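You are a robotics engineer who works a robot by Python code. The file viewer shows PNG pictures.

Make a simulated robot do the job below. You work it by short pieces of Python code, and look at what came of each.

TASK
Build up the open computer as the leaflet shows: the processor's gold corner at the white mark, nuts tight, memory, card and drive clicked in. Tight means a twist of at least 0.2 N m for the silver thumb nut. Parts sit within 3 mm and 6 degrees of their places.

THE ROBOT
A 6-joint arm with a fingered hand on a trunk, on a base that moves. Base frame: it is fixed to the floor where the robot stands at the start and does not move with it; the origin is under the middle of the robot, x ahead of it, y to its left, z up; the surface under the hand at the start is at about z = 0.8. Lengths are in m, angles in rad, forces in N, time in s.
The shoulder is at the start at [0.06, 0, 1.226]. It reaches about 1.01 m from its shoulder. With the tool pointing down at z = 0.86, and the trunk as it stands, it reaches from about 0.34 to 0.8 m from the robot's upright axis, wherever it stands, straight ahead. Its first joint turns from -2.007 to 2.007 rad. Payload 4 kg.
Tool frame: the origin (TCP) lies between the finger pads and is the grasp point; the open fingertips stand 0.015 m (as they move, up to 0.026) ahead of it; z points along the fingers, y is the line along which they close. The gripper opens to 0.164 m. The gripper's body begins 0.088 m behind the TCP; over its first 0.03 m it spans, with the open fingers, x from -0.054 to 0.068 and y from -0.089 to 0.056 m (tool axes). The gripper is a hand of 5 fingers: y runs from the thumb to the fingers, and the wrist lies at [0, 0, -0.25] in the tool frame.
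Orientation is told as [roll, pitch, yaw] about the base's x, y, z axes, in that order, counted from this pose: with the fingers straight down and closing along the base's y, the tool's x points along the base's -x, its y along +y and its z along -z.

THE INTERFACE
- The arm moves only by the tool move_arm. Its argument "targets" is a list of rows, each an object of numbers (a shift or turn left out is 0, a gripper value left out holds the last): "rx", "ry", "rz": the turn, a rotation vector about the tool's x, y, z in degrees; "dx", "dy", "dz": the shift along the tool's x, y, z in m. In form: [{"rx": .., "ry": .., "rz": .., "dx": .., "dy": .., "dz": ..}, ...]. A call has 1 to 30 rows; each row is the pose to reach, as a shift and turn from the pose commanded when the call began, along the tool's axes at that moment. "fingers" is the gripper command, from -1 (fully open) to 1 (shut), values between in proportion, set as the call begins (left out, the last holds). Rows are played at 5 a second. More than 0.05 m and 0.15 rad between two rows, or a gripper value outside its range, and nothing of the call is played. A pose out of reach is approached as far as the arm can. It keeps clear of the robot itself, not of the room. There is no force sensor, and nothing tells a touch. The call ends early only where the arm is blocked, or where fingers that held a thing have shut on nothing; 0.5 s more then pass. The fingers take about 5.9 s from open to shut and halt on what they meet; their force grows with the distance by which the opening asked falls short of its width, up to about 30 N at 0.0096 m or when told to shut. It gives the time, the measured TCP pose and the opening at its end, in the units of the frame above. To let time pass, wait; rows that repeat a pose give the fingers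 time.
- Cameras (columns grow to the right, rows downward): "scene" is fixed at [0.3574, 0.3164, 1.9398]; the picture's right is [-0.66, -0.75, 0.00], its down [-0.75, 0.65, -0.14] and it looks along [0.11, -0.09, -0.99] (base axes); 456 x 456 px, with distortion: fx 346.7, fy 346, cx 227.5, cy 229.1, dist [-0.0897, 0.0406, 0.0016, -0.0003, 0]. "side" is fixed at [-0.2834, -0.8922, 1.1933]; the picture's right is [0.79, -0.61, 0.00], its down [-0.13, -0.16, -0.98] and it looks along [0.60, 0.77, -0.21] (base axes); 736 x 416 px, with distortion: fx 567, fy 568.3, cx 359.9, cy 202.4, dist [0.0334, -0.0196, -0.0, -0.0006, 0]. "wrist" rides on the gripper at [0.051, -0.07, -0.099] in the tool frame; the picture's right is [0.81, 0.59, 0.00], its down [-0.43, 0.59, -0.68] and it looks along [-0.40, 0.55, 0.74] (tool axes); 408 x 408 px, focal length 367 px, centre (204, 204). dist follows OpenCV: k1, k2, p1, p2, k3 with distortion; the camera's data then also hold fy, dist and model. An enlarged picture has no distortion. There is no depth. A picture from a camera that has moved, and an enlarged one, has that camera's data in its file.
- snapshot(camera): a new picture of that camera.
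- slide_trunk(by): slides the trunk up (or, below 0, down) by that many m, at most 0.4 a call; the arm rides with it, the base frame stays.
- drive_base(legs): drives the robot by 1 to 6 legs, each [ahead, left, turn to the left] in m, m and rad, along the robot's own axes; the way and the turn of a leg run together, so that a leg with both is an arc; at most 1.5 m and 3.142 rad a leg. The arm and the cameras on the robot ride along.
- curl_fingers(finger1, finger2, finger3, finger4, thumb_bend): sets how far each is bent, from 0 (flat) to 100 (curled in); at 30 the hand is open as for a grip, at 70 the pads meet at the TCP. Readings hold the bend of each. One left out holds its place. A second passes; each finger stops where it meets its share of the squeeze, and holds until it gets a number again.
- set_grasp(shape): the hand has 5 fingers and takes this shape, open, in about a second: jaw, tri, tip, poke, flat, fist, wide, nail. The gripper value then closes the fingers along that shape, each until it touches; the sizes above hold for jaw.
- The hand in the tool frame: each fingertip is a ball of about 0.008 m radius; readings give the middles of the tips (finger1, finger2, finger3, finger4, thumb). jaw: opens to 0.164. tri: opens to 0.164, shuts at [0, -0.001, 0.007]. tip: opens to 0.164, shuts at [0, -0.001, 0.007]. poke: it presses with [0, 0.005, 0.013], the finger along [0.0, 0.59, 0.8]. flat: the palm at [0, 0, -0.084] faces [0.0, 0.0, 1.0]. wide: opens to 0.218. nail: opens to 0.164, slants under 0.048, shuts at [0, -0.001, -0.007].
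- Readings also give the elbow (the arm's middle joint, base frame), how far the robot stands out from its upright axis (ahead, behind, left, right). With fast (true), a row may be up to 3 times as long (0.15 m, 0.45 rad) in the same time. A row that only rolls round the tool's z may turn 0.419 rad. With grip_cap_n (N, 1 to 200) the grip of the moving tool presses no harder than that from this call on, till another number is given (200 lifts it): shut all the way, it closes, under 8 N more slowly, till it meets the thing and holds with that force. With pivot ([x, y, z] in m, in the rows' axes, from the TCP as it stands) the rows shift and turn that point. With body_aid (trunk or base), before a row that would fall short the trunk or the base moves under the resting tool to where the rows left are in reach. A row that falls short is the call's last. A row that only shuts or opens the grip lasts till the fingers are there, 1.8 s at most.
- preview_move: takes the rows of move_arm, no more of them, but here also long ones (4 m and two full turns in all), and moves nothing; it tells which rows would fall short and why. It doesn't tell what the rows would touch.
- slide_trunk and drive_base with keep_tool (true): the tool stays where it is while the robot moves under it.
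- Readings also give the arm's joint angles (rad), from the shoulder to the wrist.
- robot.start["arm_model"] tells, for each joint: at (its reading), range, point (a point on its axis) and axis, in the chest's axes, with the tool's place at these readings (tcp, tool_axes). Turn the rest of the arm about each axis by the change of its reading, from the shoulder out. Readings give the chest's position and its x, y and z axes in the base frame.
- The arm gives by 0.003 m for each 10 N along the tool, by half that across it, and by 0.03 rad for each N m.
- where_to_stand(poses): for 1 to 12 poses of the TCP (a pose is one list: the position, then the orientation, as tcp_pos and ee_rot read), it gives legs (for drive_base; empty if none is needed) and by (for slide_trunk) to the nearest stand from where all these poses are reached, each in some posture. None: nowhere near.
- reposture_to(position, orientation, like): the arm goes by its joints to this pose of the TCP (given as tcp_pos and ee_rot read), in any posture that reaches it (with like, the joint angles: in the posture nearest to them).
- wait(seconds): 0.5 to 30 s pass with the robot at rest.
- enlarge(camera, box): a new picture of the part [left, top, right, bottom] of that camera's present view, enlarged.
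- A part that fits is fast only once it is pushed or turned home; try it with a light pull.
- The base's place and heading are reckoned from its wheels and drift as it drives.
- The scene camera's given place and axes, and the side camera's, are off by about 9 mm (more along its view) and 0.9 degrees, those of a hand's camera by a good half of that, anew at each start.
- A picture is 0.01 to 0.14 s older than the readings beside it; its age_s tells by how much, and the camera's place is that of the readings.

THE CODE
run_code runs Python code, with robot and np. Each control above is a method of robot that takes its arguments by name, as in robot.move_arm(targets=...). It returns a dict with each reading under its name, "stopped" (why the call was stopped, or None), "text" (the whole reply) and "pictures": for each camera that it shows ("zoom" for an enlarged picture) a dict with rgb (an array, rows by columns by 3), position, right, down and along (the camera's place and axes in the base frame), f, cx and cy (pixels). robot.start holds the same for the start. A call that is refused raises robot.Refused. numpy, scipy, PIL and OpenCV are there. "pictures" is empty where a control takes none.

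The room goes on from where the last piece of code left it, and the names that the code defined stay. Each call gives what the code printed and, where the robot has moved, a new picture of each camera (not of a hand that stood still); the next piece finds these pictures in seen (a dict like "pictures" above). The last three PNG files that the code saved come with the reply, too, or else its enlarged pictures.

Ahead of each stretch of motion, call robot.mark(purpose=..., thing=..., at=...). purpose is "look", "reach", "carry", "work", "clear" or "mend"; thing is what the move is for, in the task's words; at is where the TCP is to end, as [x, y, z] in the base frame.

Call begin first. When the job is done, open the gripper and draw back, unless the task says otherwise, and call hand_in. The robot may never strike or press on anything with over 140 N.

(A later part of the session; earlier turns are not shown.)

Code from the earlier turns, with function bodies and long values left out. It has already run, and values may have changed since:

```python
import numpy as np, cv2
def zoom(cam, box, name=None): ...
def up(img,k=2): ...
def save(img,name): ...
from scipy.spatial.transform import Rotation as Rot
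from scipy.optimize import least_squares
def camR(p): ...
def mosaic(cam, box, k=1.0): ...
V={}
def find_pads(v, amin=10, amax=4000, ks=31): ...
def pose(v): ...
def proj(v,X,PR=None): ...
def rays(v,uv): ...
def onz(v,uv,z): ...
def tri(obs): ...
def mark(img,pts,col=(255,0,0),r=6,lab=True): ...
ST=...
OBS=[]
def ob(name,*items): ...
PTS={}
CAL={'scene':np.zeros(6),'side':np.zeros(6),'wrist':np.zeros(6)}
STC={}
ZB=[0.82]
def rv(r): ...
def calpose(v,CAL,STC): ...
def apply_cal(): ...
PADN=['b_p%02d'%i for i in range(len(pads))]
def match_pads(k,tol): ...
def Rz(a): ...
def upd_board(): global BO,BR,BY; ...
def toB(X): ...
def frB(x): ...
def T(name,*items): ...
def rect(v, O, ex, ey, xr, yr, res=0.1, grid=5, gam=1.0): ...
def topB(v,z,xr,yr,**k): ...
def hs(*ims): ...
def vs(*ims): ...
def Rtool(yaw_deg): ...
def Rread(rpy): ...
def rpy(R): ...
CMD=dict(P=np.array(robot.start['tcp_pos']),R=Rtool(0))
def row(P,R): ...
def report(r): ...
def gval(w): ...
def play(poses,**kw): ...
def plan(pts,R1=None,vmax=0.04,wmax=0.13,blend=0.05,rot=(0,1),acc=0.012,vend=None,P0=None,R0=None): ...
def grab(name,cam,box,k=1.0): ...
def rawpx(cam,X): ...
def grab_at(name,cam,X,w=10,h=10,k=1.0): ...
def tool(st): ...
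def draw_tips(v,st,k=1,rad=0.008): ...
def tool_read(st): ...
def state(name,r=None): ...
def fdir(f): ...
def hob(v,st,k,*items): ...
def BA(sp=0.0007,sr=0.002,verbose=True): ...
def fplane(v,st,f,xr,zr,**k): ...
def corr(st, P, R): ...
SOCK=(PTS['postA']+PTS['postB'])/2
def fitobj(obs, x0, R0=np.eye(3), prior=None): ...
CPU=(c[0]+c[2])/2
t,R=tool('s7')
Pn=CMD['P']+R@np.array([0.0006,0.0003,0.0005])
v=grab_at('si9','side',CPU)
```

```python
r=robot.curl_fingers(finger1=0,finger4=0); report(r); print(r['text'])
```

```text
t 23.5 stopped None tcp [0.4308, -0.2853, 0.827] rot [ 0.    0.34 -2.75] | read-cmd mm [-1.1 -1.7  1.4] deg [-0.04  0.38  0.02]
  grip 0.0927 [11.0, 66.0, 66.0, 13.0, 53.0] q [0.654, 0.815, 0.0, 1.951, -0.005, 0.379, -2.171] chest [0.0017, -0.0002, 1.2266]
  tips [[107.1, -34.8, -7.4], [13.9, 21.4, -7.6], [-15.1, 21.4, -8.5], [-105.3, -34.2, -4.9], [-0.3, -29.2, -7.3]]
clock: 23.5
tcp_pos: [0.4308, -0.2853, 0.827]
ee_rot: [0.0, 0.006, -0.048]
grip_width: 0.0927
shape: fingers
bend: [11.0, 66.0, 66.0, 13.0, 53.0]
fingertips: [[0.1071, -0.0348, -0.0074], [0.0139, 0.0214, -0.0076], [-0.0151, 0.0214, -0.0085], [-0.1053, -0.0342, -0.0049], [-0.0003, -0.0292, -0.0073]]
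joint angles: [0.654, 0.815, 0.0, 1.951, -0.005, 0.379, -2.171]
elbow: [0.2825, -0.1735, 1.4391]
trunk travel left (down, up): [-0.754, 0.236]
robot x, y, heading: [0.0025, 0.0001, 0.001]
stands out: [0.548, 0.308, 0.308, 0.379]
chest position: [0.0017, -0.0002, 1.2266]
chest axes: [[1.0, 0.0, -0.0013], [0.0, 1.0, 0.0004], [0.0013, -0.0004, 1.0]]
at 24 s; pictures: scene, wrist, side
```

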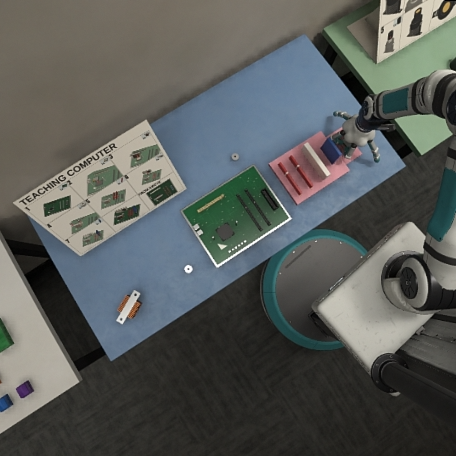

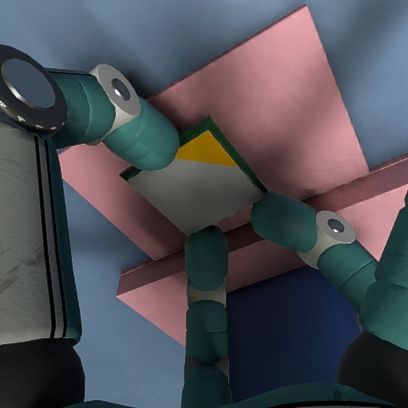

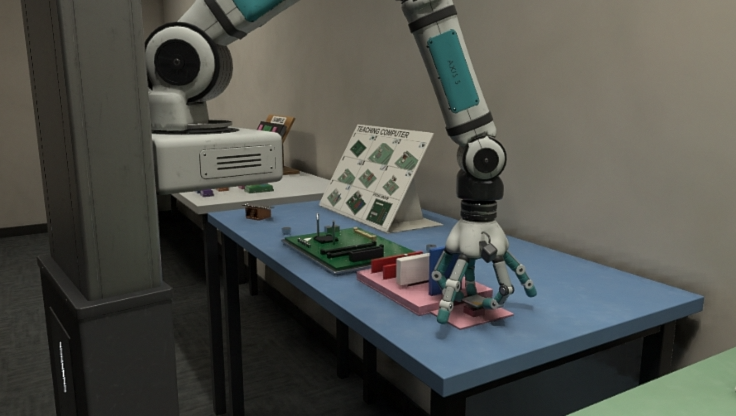

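```python
r=robot.curl_fingers(finger1=0,finger4=0); report(r)
state('s10')
v=grab('w10','wrist',[60,60,348,348],k=1.5); save(hs(V['w9']['rgb'][150:850,150:950],v['rgb'][150:850,150:950]),'b.png')
def gold(v):
    im=v['rgb'].astype(int); m=(im[...,0]>90)&(im[...,1]>50)&(im[...,2]<0.25*im[...,0]); yy,xx=np.nonzero(m); return np.array([xx.mean(),yy.mean(),m.sum()**.5])
print(gold(V['w8']),gold(V['w9']),gold(v))
if np.abs(gold(v)-gold(V['w9'])).max()<2.5:
    SOCK=(PTS['postA']+PTS['postB'])/2; SOCK[2]=ZB[0]+0.006
    R1=Rtool(np.degrees(BY)-90); H=SOCK+R1@np.array([0.0008,0.0038,0])+[0,0,0.022]
    P=CMD['P']
    pl=plan([[P[0],P[1],0.965],[H[0],H[1],0.945],H],R1,vmax=0.036,blend=0.055,rot=(0.2,0.8),acc=0.008); print(len(pl))
    r=play(pl); state('s11')
    save(grab('w11','wrist',[0,0,408,408],k=1.5)['rgb'],'a.png')
    v=grab_at('si11','side',SOCK+[0,0,0.02]); save(up((255*(v['rgb']/255.)**0.65).astype(np.uint8),2),'c.png')
```

```text
t 24.4 stopped None tcp [0.4308, -0.2854, 0.827] rot [ 0.    0.34 -2.75] | read-cmd mm [-1.1 -1.8  1.4] deg [-0.04  0.38  0.02]
  grip 0.0968 [2.0, 66.0, 66.0, 9.0, 53.0] q [0.654, 0.815, 0.0, 1.951, -0.005, 0.379, -2.173] chest [0.0017, -0.0002, 1.2266]
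  tips [[111.1, -36.7, -10.9], [15.0, 21.8, -7.8], [-15.1, 21.4, -8.5], [-110.2, -36.5, -9.2], [-0.3, -29.2, -7.3]]
s10 cam-derived tcp [ 0.4311 -0.2836  0.8262] rpy [-0.02  0.3  -2.77] | minus cmd [-0.7  0.1  0.6] [-0.07  0.34 -0.  ]
[581.1321 366.5116 135.7719] [581.0565 365.3202 135.4511] [581.4017 366.2254 135.4031]
26
t 30.6 stopped None tcp [0.4788, 0.2313, 0.8443] rot [  0.06  -0.11 -97.8 ] | read-cmd mm [-0.4 -1.9  1.8] deg [-0.12 -0.04  0.03]
  grip 0.0967 [4.0, 66.0, 66.0, 0.0, 53.0] q [-0.503, 0.782, 0.0, 1.939, 0.0, 0.417, 0.639] chest [0.0013, 0.0024, 1.2259]
  tips [[110.9, -36.9, -9.8], [15.0, 21.8, -7.8], [-15.1, 21.4, -8.5], [-112.8, -37.4, -11.6], [-0.3, -29.2, -7.3]]
s11 cam-derived tcp [0.4785 0.2315 0.8432] rpy [ -0.06  -0.06 -97.8 ] | minus cmd [-0.7 -1.7  0.7] [-0.06  0.07  0.03]
at 31 s; pictures: scene, wrist, side, b.png, a.png, c.png
```

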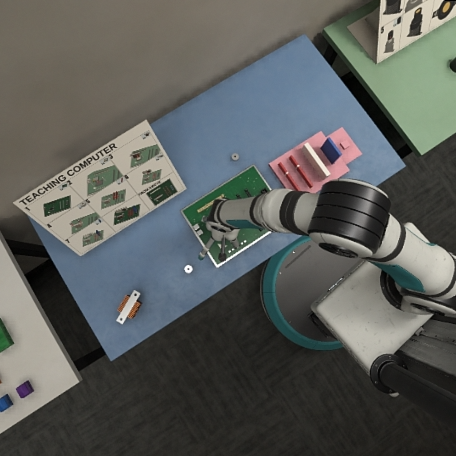

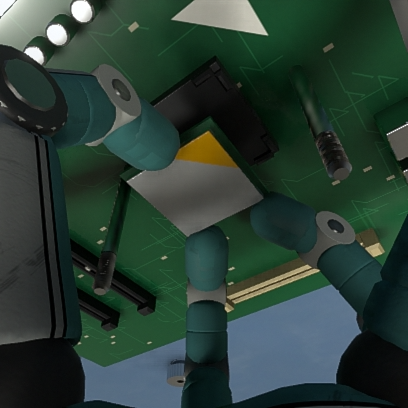

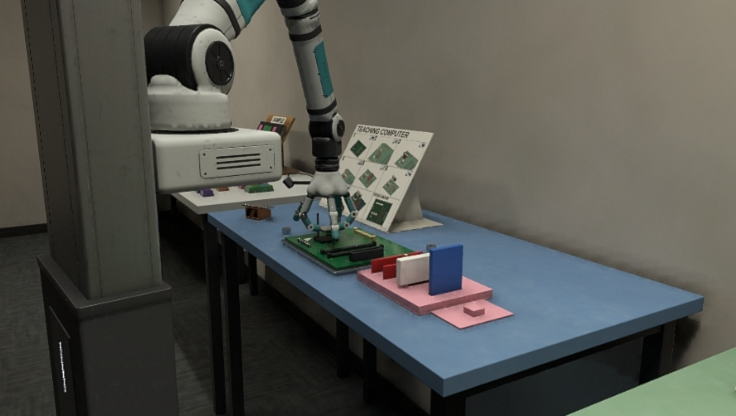

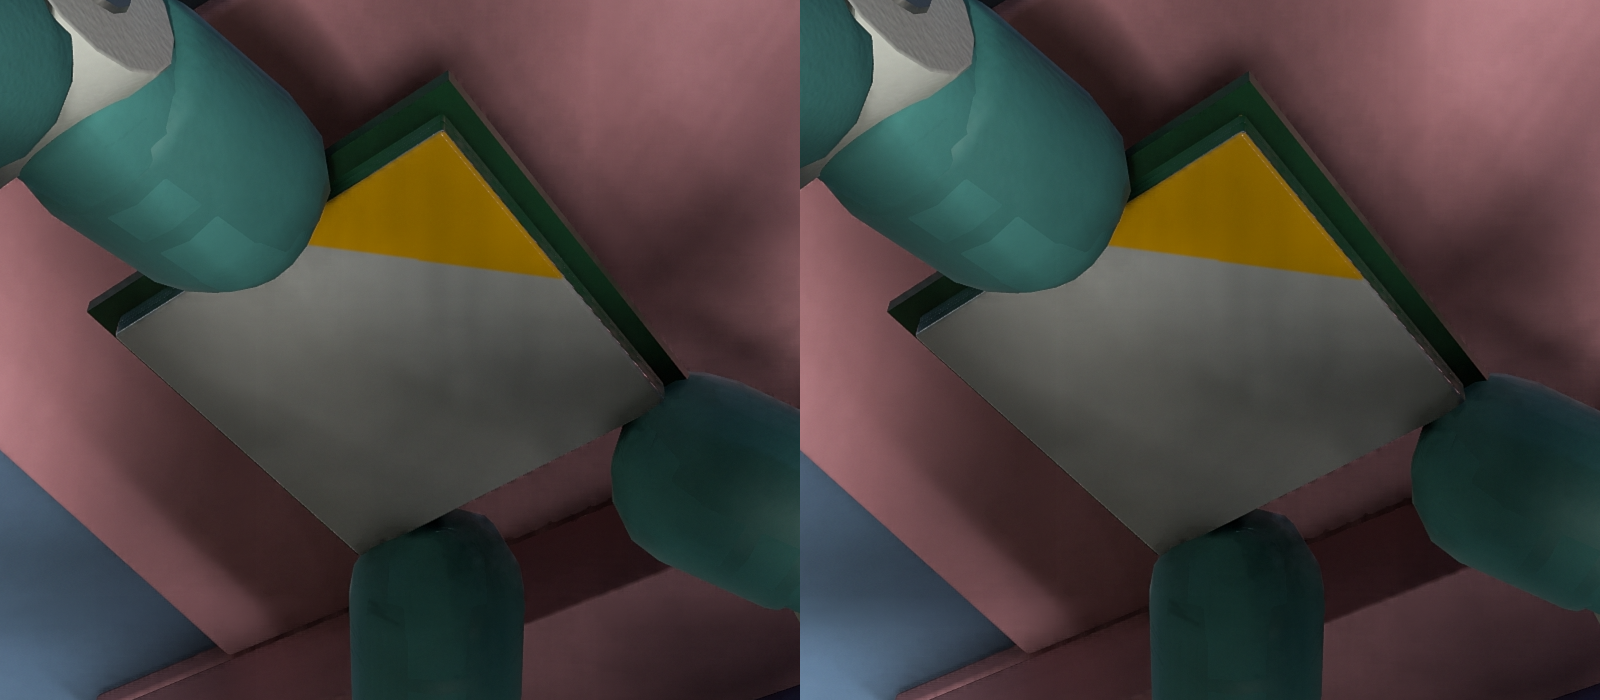

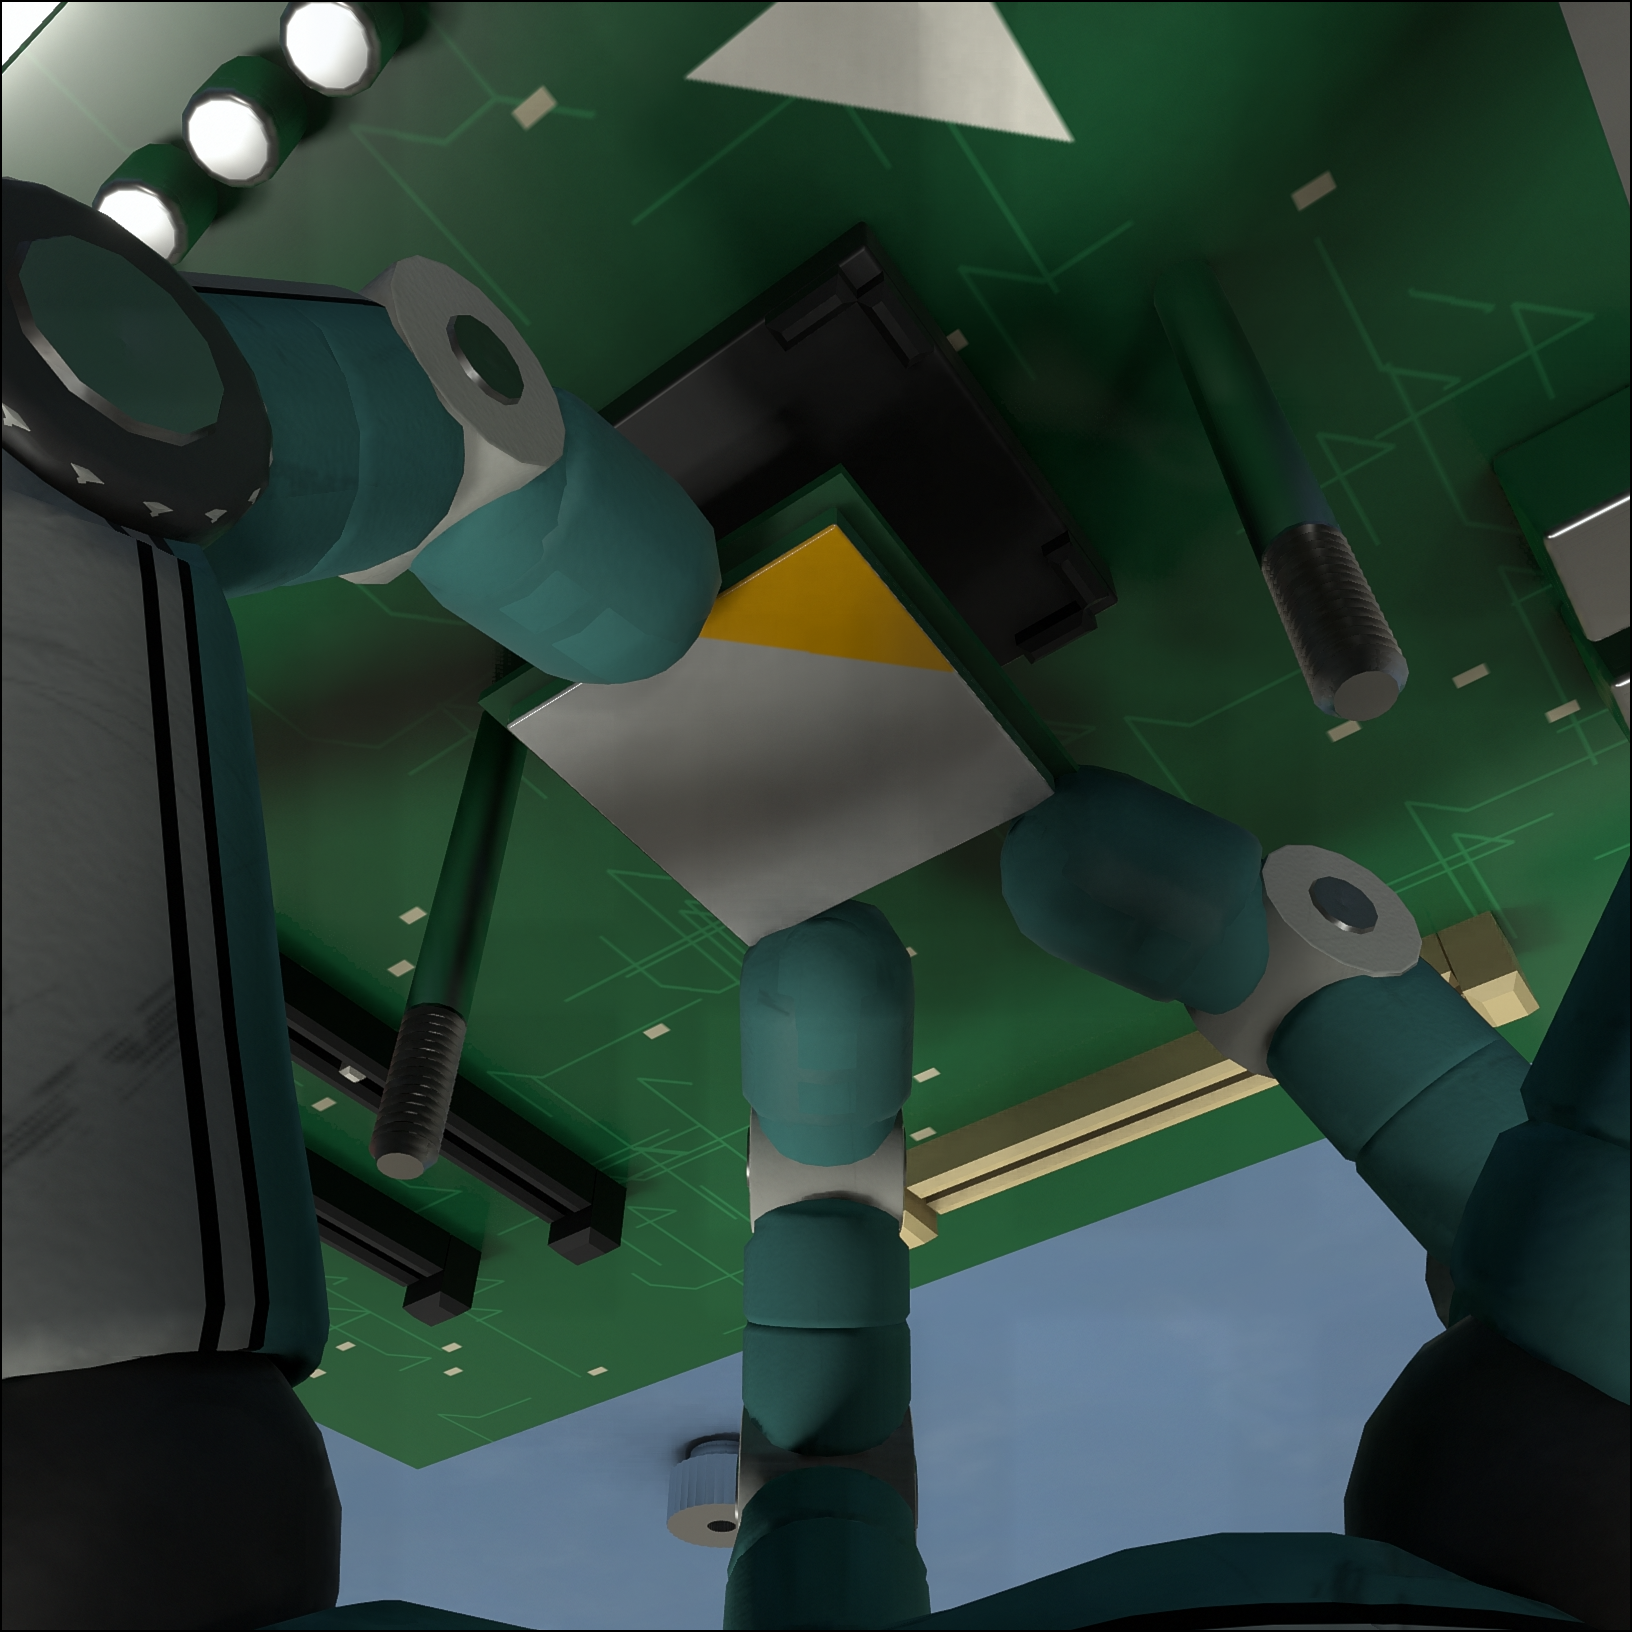

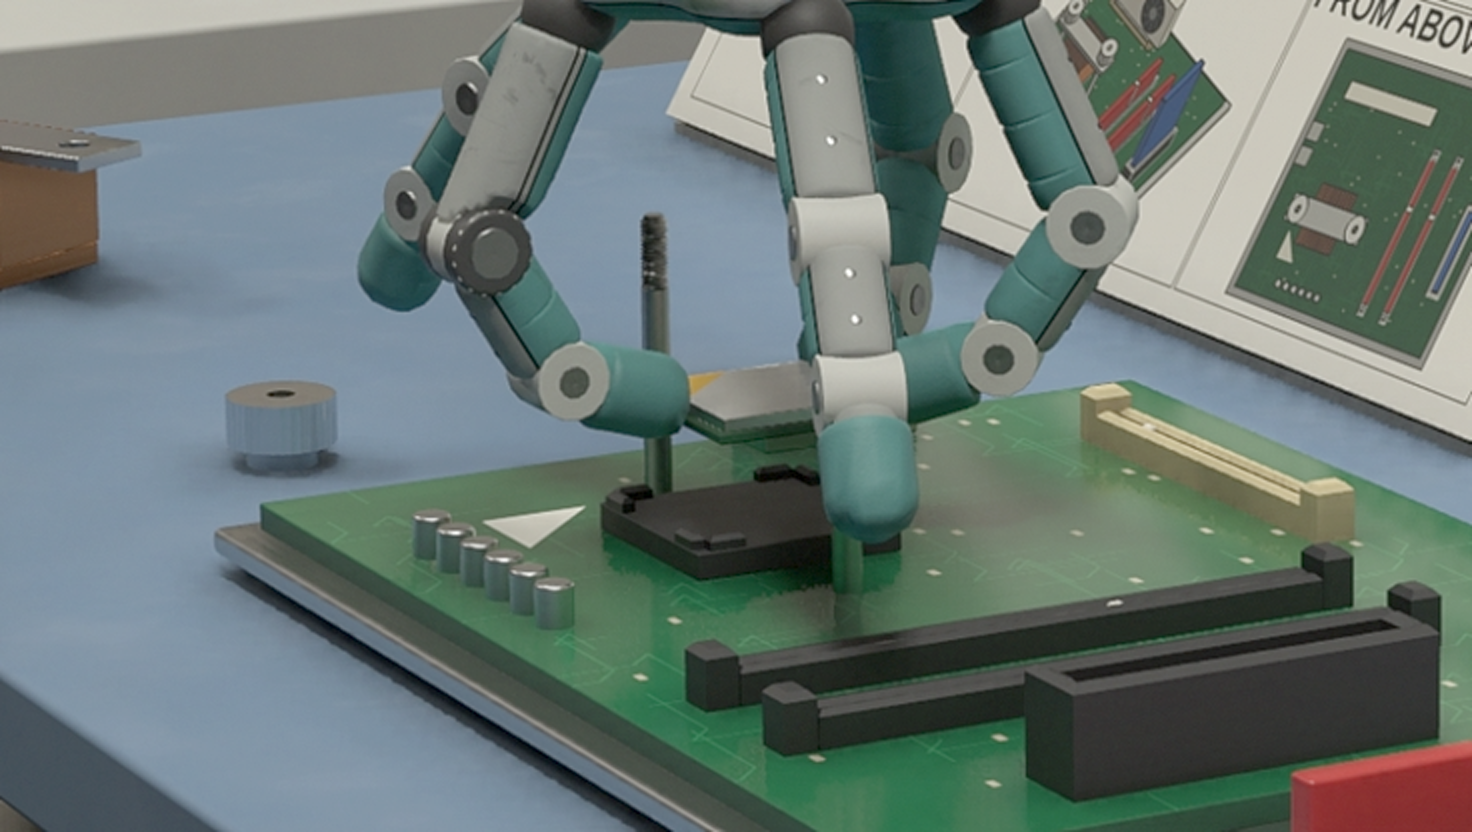

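```python
def pad_hits(v,win=5.0,thr=0.86):
    res=0.1; out=[]
    T=np.zeros((60,42),np.float32); T[12:48,12:30]=1; T=cv2.GaussianBlur(T,(0,0),1.3)
    H,W=v['rgb'].shape[:2]; P,R=pose(v)
    for n in PADN:
        X=PTS[n]
        if (X-P)@R[:,2]<0.03: continue
        q=proj(v,X)[0]
        if not(12<q[0]<W-12 and 12<q[1]<H-12): continue
        im=rect(v,X,BR[:,0],BR[:,1],(-win-2.1,win+2.1-1e-6),(-win-3+1e-6,win+3),res=res,grid=0).astype(np.float32)
        c=cv2.matchTemplate(im[...,0],T,cv2.TM_CCOEFF_NORMED); j,i=np.unravel_index(c.argmax(),c.shape)
        if c[j,i]<thr or i in (0,c.shape[1]-1) or j in (0,c.shape[0]-1): continue
        sub=im[j:j+60,i:i+42]; ring=sub[T<0.01]
        if np.mean((ring[:,1]>ring[:,0]*1.08)&(ring[:,1]>ring[:,2]*1.12))<0.93: continue
        di=0.5*(c[j,i-1]-c[j,i+1])/(c[j,i-1]-2*c[j,i]+c[j,i+1]); dj=0.5*(c[j-1,i]-c[j+1,i])/(c[j-1,i]-2*c[j,i]+c[j+1,i])
        d=np.array([-win+(i+di)*res,win-(j+dj)*res,0])*1e-3
        out.append((n,proj(v,X+BR@d)[0],c[j,i]))
    return out
def locate(name,extra=(),add=False,win=5.0,pads=True):
    v=V[name]; st=v['st']; STC.setdefault(st,np.zeros(6))
    for it,w in enumerate((win,1.0)):
        hits=pad_hits(v,w,0.86 if it==0 else 0.93) if pads else []
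        X=np.array([PTS[h[0]] for h in hits]+[PTS[n] if isinstance(n,str) else n for n,_ in extra]); uv=np.array([h[1] for h in hits]+[u for _,u in extra],float)
        def res(x): return np.r_[((proj(v,X,calpose(v,CAL,{st:x}))-uv)/0.7).ravel(),x[:3]/0.003,x[3:]/0.002]
        s=least_squares(res,STC[st],x_scale=1e-3,loss='soft_l1'); s=least_squares(res,s.x,x_scale=1e-3,loss='cauchy',f_scale=2); STC[st]=s.x; apply_cal()
    e=np.linalg.norm(proj(v,X)-uv,axis=1); t,R=tool(st)
    print(name,len(hits),'pads, res px',np.round(e,1)); print('  tool',t,'B',np.round(toB(t),2),'rpy',np.round(rpy(R),2),'true-cmd',np.round((t-ST[st]['cP'])*1e3,2),'sd',np.round(np.sqrt(np.diag(np.linalg.pinv(s.jac.T@s.jac)))*1e3,2))
    if add:
        for h,ee in zip(hits,e):
            if ee<3: OBS.append((h[0],name,h[1]))
        for n,u in extra: OBS.append((n,name,np.array(u,float)))
locate('w11',[('postA',(1366,695)),('postB',(400,1165)),('nut2',(721,1526))],add=True)
hob('si11','s11',2,(1,'f2',467,96),(1,'f3',406,202))
BA(sp=0.001)
t,R=tool('s11'); print(t,rpy(R),(t-CMD['P'])*1e3)
L=np.mean([np.linalg.norm(PTS['cpu2_'+a]-PTS['cpu2_'+b]) for a,b in ('ga','ab','bd','dg')])*500; print(L); LG,LA,LB,LD=(-L,-L,0),(-L,L,0),(L,L,0),(L,-L,0)
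X,Rk=fitobj([(LG,'w11',(835,523.5)),(LA,'w11',(1054,793)),(LB,'w11',(749,945)),(LD,'w11',(508,728)),(LD,'si11',(720/2,420/2))],t,Rz(BY-np.pi/2))
print('in tool',(X-t)@R*1e3,'posts',toB(PTS['postA']),toB(PTS['postB']))
save(hs(topB(V['w11'],6,(-58,-2),(34,90),res=0.07,gam=0.5),rect(V['w11'],X-Rk[:,2]*0.0028,Rk[:,1],-Rk[:,0],(-28,28),(-28,28),res=0.07,gam=.6)),'a.png')
```

```text
w11 13 pads, res px [0.4 0.2 0.2 0.2 0.2 0.3 0.3 0.3 0.3 0.5 0.4 0.5 0.6 0.9 0.2 1.3]
  tool [0.4809 0.2297 0.8434] B [-23.76  59.41  28.9 ] rpy [ -0.    -0.04 -97.79] true-cmd [ 1.7  -3.51  0.9 ] sd [0.04 0.03 0.05 0.38 0.53 0.29]
scene [-0.0046  0.0066 -0.0002 -0.0019 -0.0023 -0.0035] sd [0.0013 0.001  0.002  0.0007 0.0009 0.0011]
side [-0.0017  0.0043 -0.0058  0.0058 -0.0042  0.0014] sd [0.0013 0.0006 0.002  0.0003 0.0011 0.0004]
wrist [-0.001   0.002  -0.0058 -0.0042  0.0011  0.0034] sd [0.0002 0.0003 0.0004 0.001  0.0011 0.001 ]
zb 0.8141597787866786 0.0005474113272476514 board [212.9271 282.9784  -0.0002] [0.4959 0.1684 0.8142] -7.765947159231366
s0 [-0.2226 -0.1884  0.479  -2.049  -0.5965  0.3034]
s1 [-0.3505 -0.4081 -0.6041  0.0429 -0.0744  0.4463]
s11 [ 1.4175 -0.4803  0.5881  0.8462  0.1311  0.3224]
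s2 [-0.8165  1.0432  0.3031  0.3593 -0.4179 -0.4997]
s6 [ 0.3038 -0.2328 -0.9012  1.6987 -0.8644 -0.1277]
s7 [-0.0586  0.1646  0.2153  1.3728 -2.1926  1.7776]
{'g2r': np.float64(62.2), 'g2z': np.float64(-39.7), 'g3r': np.float64(50.6), 'g3z': np.float64(-7.2), 'f2r': np.float64(82.6), 'f2z': np.float64(-52.9), 'f3r': np.float64(105.2), 'f3z': np.float64(-27.6), 'o2r': np.float64(74.8), 'o2z': np.float64(-45.3), 'o3r': np.float64(86.2), 'o3z': np.float64(-13.3), 'w2': np.float64(8.7), 'w3': np.float64(8.0), 'wt2': np.float64(9.7), 'wt3': np.float64(8.6), 't2r': np.float64(63.6), 't2z': np.float64(-40.2), 't3r': np.float64(44.6), 't3z': np.float64(-11.9), 'n2r': np.float64(69.9), 'n2z': np.float64(-43.3), 'n3r': np.float64(52.2), 'n3z': np.float64(-13.5), 'm2r': np.float64(69.4), 'm2z': np.float64(-43.2), 'm3r': np.float64(52.8), 'm3z': np.float64(-13.7)}
[0.1 0.5 0.7 0.4 0.6 1.2 0.4 0.3 0.9 0.5 0.4 0.9 1.9 0.6 0.4 0.2 1.7 1.9 0.9 0.3 0.8 0.1 1.4 1.8 0.8 0.8 1.3 2.7 2.  2.8 0.1 0.4 0.7 0.8 0.4 0.3 0.3 0.2 0.3
 1.9 0.5 0.6 0.8 0.4 1.2 0.4 0.5 0.2 0.6 0.4 0.2 1.9 0.9 5.8 1.5 0.  0.5]
w_sock 5 rms 0.70 max 1.12 b_trix; w1 12 rms 0.99 max 2.23 drv_f; w6 5 rms 0.91 max 1.14 foam2; si6 4 rms 1.06 max 1.53 cpu2_a; sc6 2 rms 1.07 max 1.30 cpu2_b; w7 5 rms 1.51 max 2.85 cpu2_a; w11 16 rms 0.30 max 1.05 nut2; 
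[0.4799 0.2311 0.8438] [ -0.0737  -0.0173 -97.7857] [ 0.732  -2.185   1.2509]
17.789731424600102
fit [0.476  0.23   0.8472] B [-27.97  58.32  32.99] rpy [ -0.15  -0.21 -98.5 ] res [0.3 0.3 0.3 1.3 2.5]
in tool [-1.5824 -3.733  -3.3727] posts [-29.737  105.9054  61.0535] [-29.8321  18.0278  61.0597]
at 31 s; pictures: a.png
```

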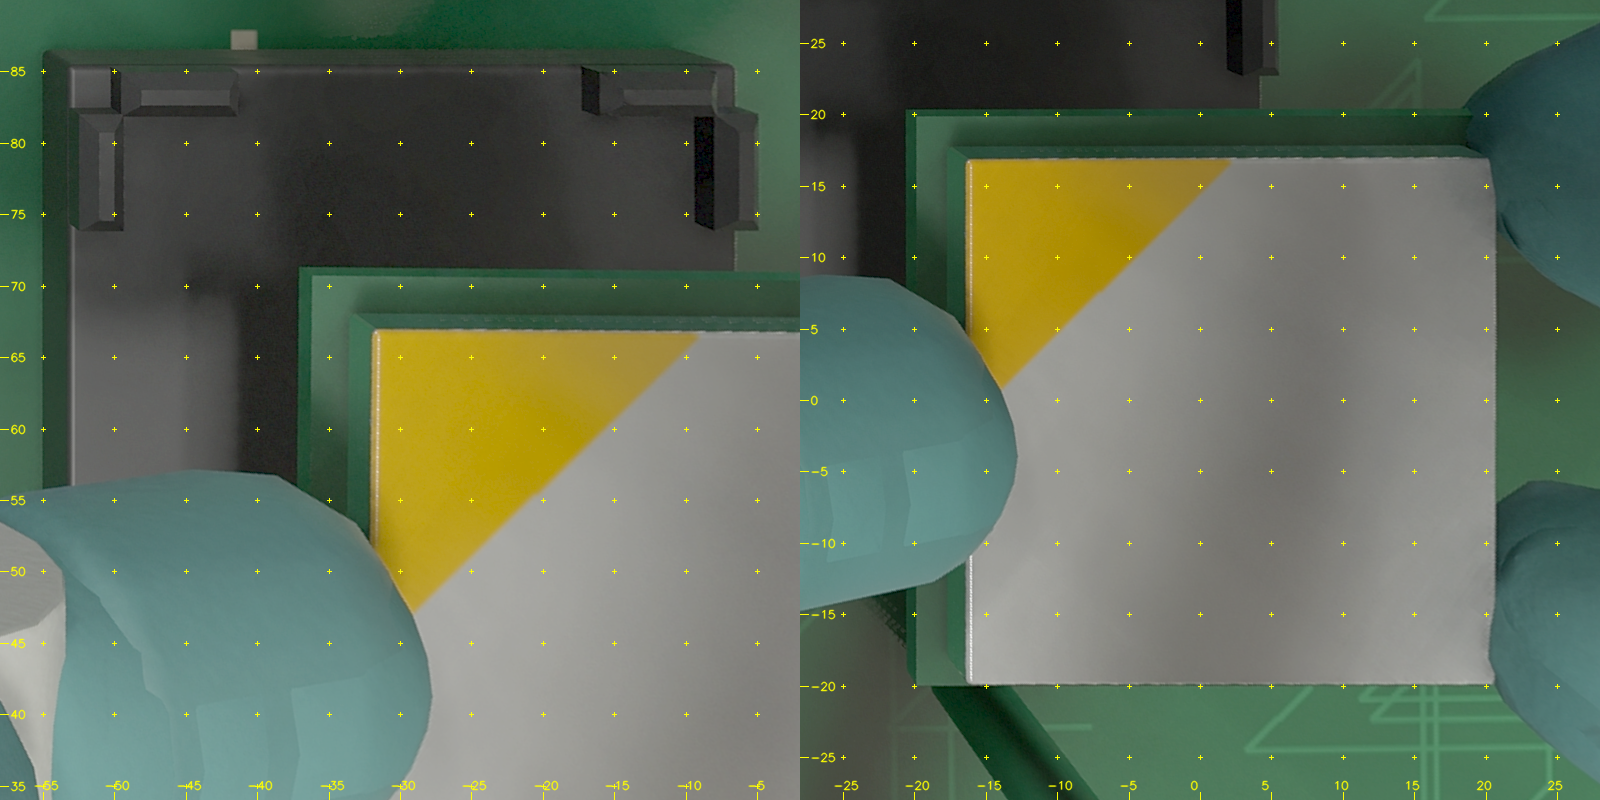

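```python
t7,R7=tool('s7')
X7,_=fitobj([(LG,'w7',(624,287.5)),(LA,'w7',(843,555)),(LB,'w7',(537,712)),(LD,'w7',(294,496))],t7); print(X7-(PTS['cpu2_g']+PTS['cpu2_b'])/2,(X7-t7)@R7*1e3)
sc=(V['w7']['P'][2]-PTS['cpu2_g'][2])/(V['w7']['P'][2]-X7[2]); L*=sc; print(sc,L); LG,LA,LB,LD=(-L,-L,0),(-L,L,0),(L,L,0),(L,-L,0)
X,Rk=fitobj([(LG,'w11',(835,523.5)),(LA,'w11',(1054,793)),(LB,'w11',(749,945)),(LD,'w11',(508,728)),(LD,'si11',(720/2,420/2))],t,Rz(BY-np.pi/2))
def bring(st,X,Rk,X1,Rk1):
    # commanded pose that brings the held thing from (X,Rk) to (X1,Rk1)
    t,R=tool(st); D=Rk1@Rk.T; t1=X1+D@(t-X); return ST[st]['cP']+t1-t,D@ST[st]['cR']
SB=(toB(PTS['postA'])+toB(PTS['postB']))/2
Rg=BR@rv([0,np.radians(-3),0])@Rz(-np.pi/2)
Xg=frB([SB[0]+0.1,SB[1],10.7])+Rg[:,2]*0.0044
Pc,Rc=bring('s11',X,Rk,Xg,Rg); print(Pc,rpy(Rc),toB(Xg+Rg@np.array([0,-.02,-.0044])))
r=play(plan([Pc+[0,0,0.008],Pc],Rc,vmax=0.005,acc=0.003,rot=(0,.6)))
state('s12')
v=grab('w12','wrist',[0,0,408,408],k=1.5); save((255*(v['rgb']/255.)**0.65).astype(np.uint8)[300:1100,350:1200],'a.png')
v=grab_at('si12','side',SOCK+[0,0,0.02]); save(up((255*(v['rgb']/255.)**0.55).astype(np.uint8)[170:350,230:560],4),'c.png')
locate('w12'); print(gold(V['w11']),gold(V['w12']))
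X,Rk=fitobj([(LG,'w12',(835,523.5)),(LA,'w12',(1054,793)),(LB,'w12',(749,945)),(LD,'w12',(508,728))],Xg,Rg); print('goal',toB(Xg),np.degrees(Rot.from_matrix(Rg).as_euler('xyz')))
```

```text
fit [ 0.4326 -0.2869  0.8183] B [  -1.12 -459.73    4.1 ] rpy [-0.09 -0.69 -2.78] res [0.1 0.1 0.2 0.1]
[ 0.0003  0.0003 -0.0006] [ 0.4091 -2.115  -4.0592]
0.9941440784708153 17.685556153352373
fit [0.4759 0.2301 0.8473] B [-28.08  58.4   33.12] rpy [  0.2   -0.29 -98.44] res [0.3 0.5 0.2 1.4 2.6]
[0.478  0.2371 0.8247] [  2.8073   0.2637 -97.1398] [-49.6572  61.9666   9.6533]
t 32.1 stopped None tcp [0.4775, 0.2372, 0.8262] rot [  2.46   0.29 -97.29] | read-cmd mm [-0.5  0.1  1.5] deg [ 0.07  0.34 -0.15]
  grip 0.0967 [4.0, 66.0, 66.0, 0.0, 53.0] q [-0.524, 0.819, 0.0, 1.95, -0.063, 0.337, 0.709] chest [0.0014, 0.0024, 1.2259]
  tips [[110.9, -36.9, -9.8], [15.0, 21.8, -7.8], [-15.1, 21.4, -8.5], [-112.8, -37.4, -11.6], [-0.3, -29.2, -7.3]]
s12 cam-derived tcp [0.4786 0.2353 0.8259] rpy [  2.48   0.32 -97.24] | minus cmd [ 0.5 -1.8  1.3] [ 0.1   0.32 -0.1 ]
w12 11 pads, res px [0.3 0.1 0.1 0.1 0.3 0.2 0.1 0.1 0.1 0.  0.1]
  tool [0.4786 0.2356 0.8255] B [-26.16  64.18  11.33] rpy [  2.36   0.31 -97.29] true-cmd [ 0.59 -1.51  0.8 ] sd [0.07 0.04 0.08 0.54 0.91 0.45]
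[823.3587 608.6675 133.9254] [823.1684 608.5411 133.5627]
fit [0.4744 0.2346 0.829 ] B [-30.19  62.71  14.88] rpy [  2.2   -0.24 -97.97] res [0.2 0.2 0.3 0.3]
goal [-29.9148  61.9666  15.094 ] [  3.       0.     -97.7659]
at 32 s; pictures: scene, wrist, side, a.png, c.png
```

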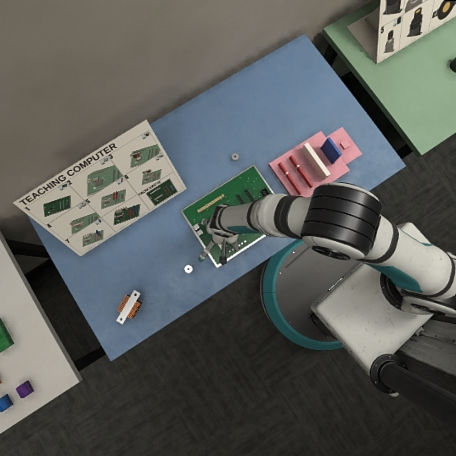

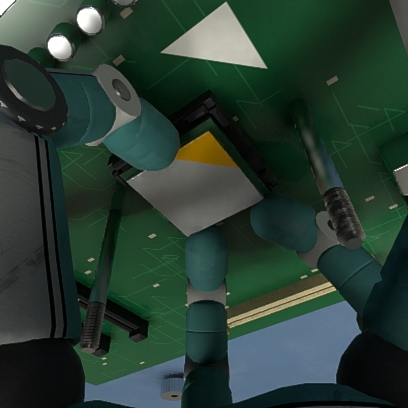

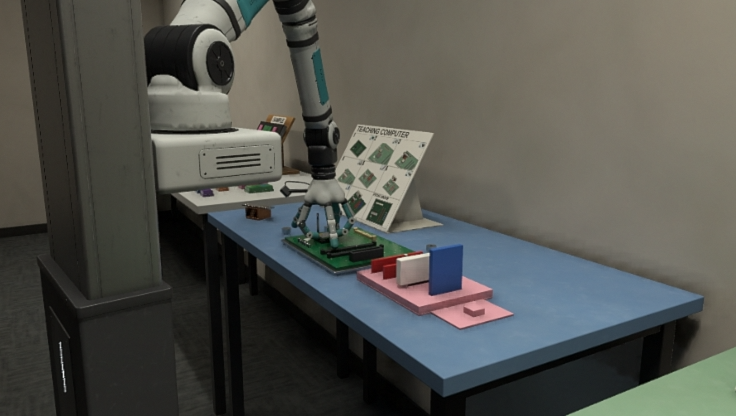

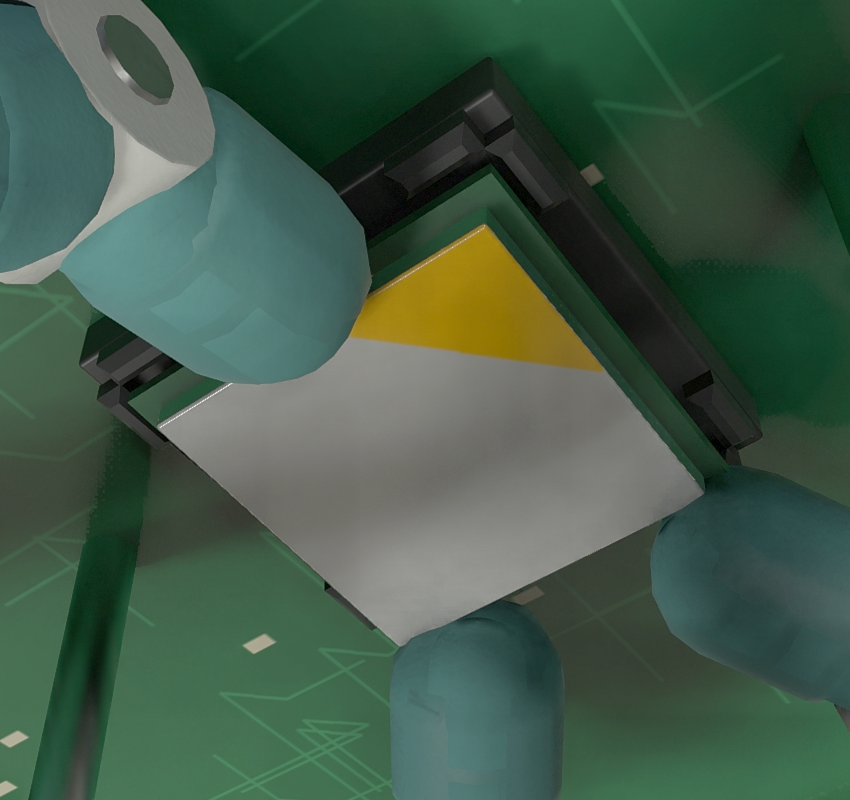

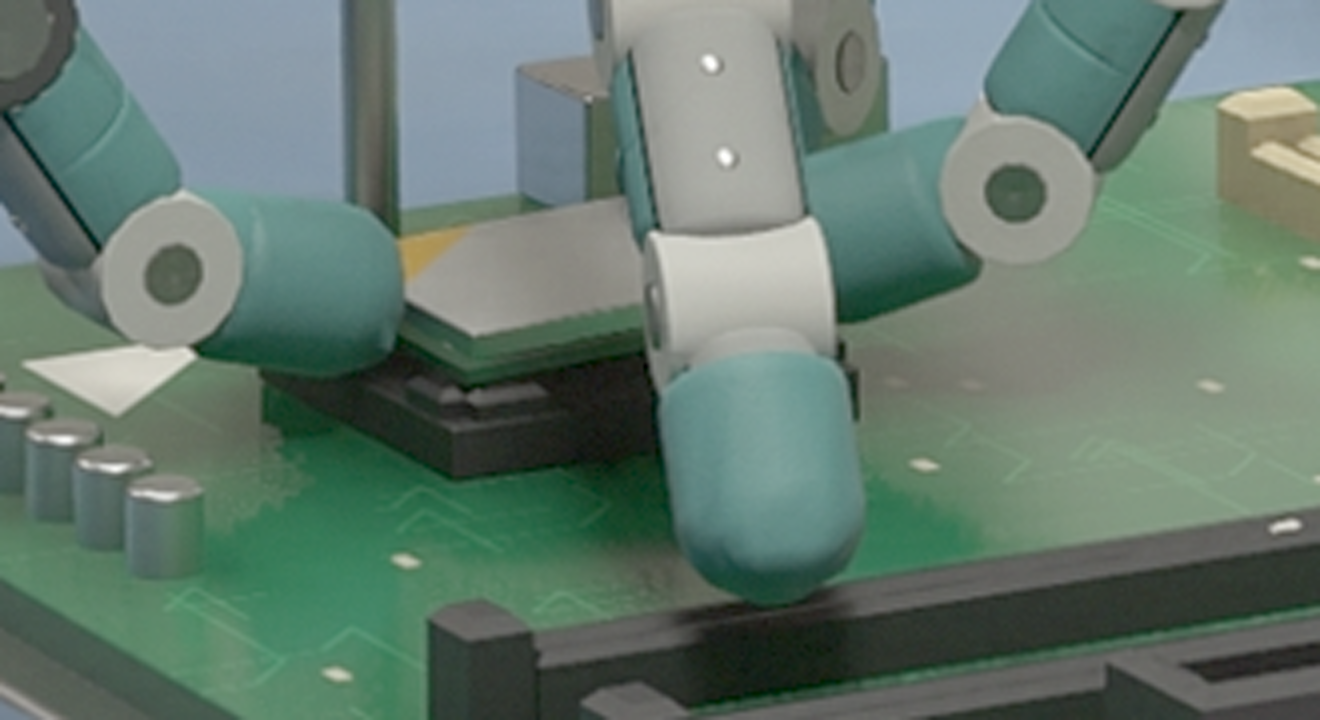

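```python
Pn=CMD['P']+BR@np.array([0.0002,-0.00065,0])
r=play([(Pn+[0,0,-0.0006],CMD['R']),(Pn+[0,0,-0.0016],CMD['R']),(Pn+[0,0,-0.0024],CMD['R'])])
state('s13')
v=grab('w13','wrist',[0,0,408,408],k=1.5); save((255*(v['rgb']/255.)**0.65).astype(np.uint8)[300:1100,350:1200],'a.png')
locate('w13'); g=gold(v); print(g)
X,Rk=fitobj([(LG,'w13',(835,523.5)),(LA,'w13',(1054,793)),(LB,'w13',(749,945)),(LD,'w13',(508,728))],Xg,Rg)
if np.abs(toB(X)-toB(Xg))[:2].max()<0.5 and np.abs(g-gold(V['w12'])).max()<3:
    r=play([(CMD['P'],CMD['R'])],fingers=gval(0.047)); print(r['shape'])
    if r['shape']!='nail':
        r=play(plan([CMD['P']+[0,0,0.03]],vmax=0.01,acc=0.006),fingers=-1)
v=grab_at('si13','side',SOCK+[0,0,0.02]); save(up((255*(v['rgb']/255.)**0.55).astype(np.uint8)[170:350,230:560],4),'c.png')
v=mosaic('wrist',[90,75,300,275],k=1.5); save((255*(v['rgb']/255.)**0.65).astype(np.uint8),'b.png')
```

```text
t 33.0 stopped None tcp [0.4774, 0.2367, 0.8239] rot [  2.52   0.29 -97.29] | read-cmd mm [-0.7  0.3  1.6] deg [ 0.06  0.28 -0.15]
  grip 0.0967 [4.0, 66.0, 66.0, 0.0, 53.0] q [-0.522, 0.822, 0.0, 1.948, -0.065, 0.333, 0.71] chest [0.0012, 0.0024, 1.2259]
  tips [[110.9, -36.9, -9.8], [15.0, 21.8, -7.8], [-15.1, 21.4, -8.5], [-112.8, -37.4, -11.6], [-0.3, -29.2, -7.3]]
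s13 cam-derived tcp [0.4778 0.2351 0.8221] rpy [  2.45   0.27 -97.17] | minus cmd [-0.3 -1.3 -0.2] [ 0.05  0.35 -0.03]
w13 11 pads, res px [0.2 0.1 0.1 0.  0.3 0.1 0.1 0.1 0.1 0.  0.1]
  tool [0.4784 0.2351 0.824 ] B [-26.29  63.69   9.81] rpy [  2.38   0.32 -97.29] true-cmd [ 0.28 -1.31  1.68] sd [0.06 0.04 0.08 0.54 0.87 0.45]
[822.5395 607.7157 133.6712]
fit [0.4742 0.2342 0.8275] B [-30.32  62.22  13.36] rpy [  2.22  -0.24 -97.97] res [0.2 0.2 0.3 0.3]
t 34.0 stopped None tcp [0.4774, 0.2367, 0.8237] rot [  2.41   0.23 -97.23] | read-cmd mm [-0.7  0.3  1.4] deg [ 0.02  0.4  -0.09]
  grip 0.0472 [4.0, 64.0, 64.0, 0.0, 51.0] q [-0.522, 0.822, 0.0, 1.948, -0.065, 0.333, 0.709] chest [0.0012, 0.0024, 1.2259]
  tips [[110.9, -36.9, -9.8], [17.1, 24.6, -8.4], [-17.5, 23.7, -7.8], [-112.3, -36.8, -11.1], [-1.0, -32.3, -7.7]]
nail
at 34 s; pictures: scene, wrist, side, a.png, c.png, b.png
```

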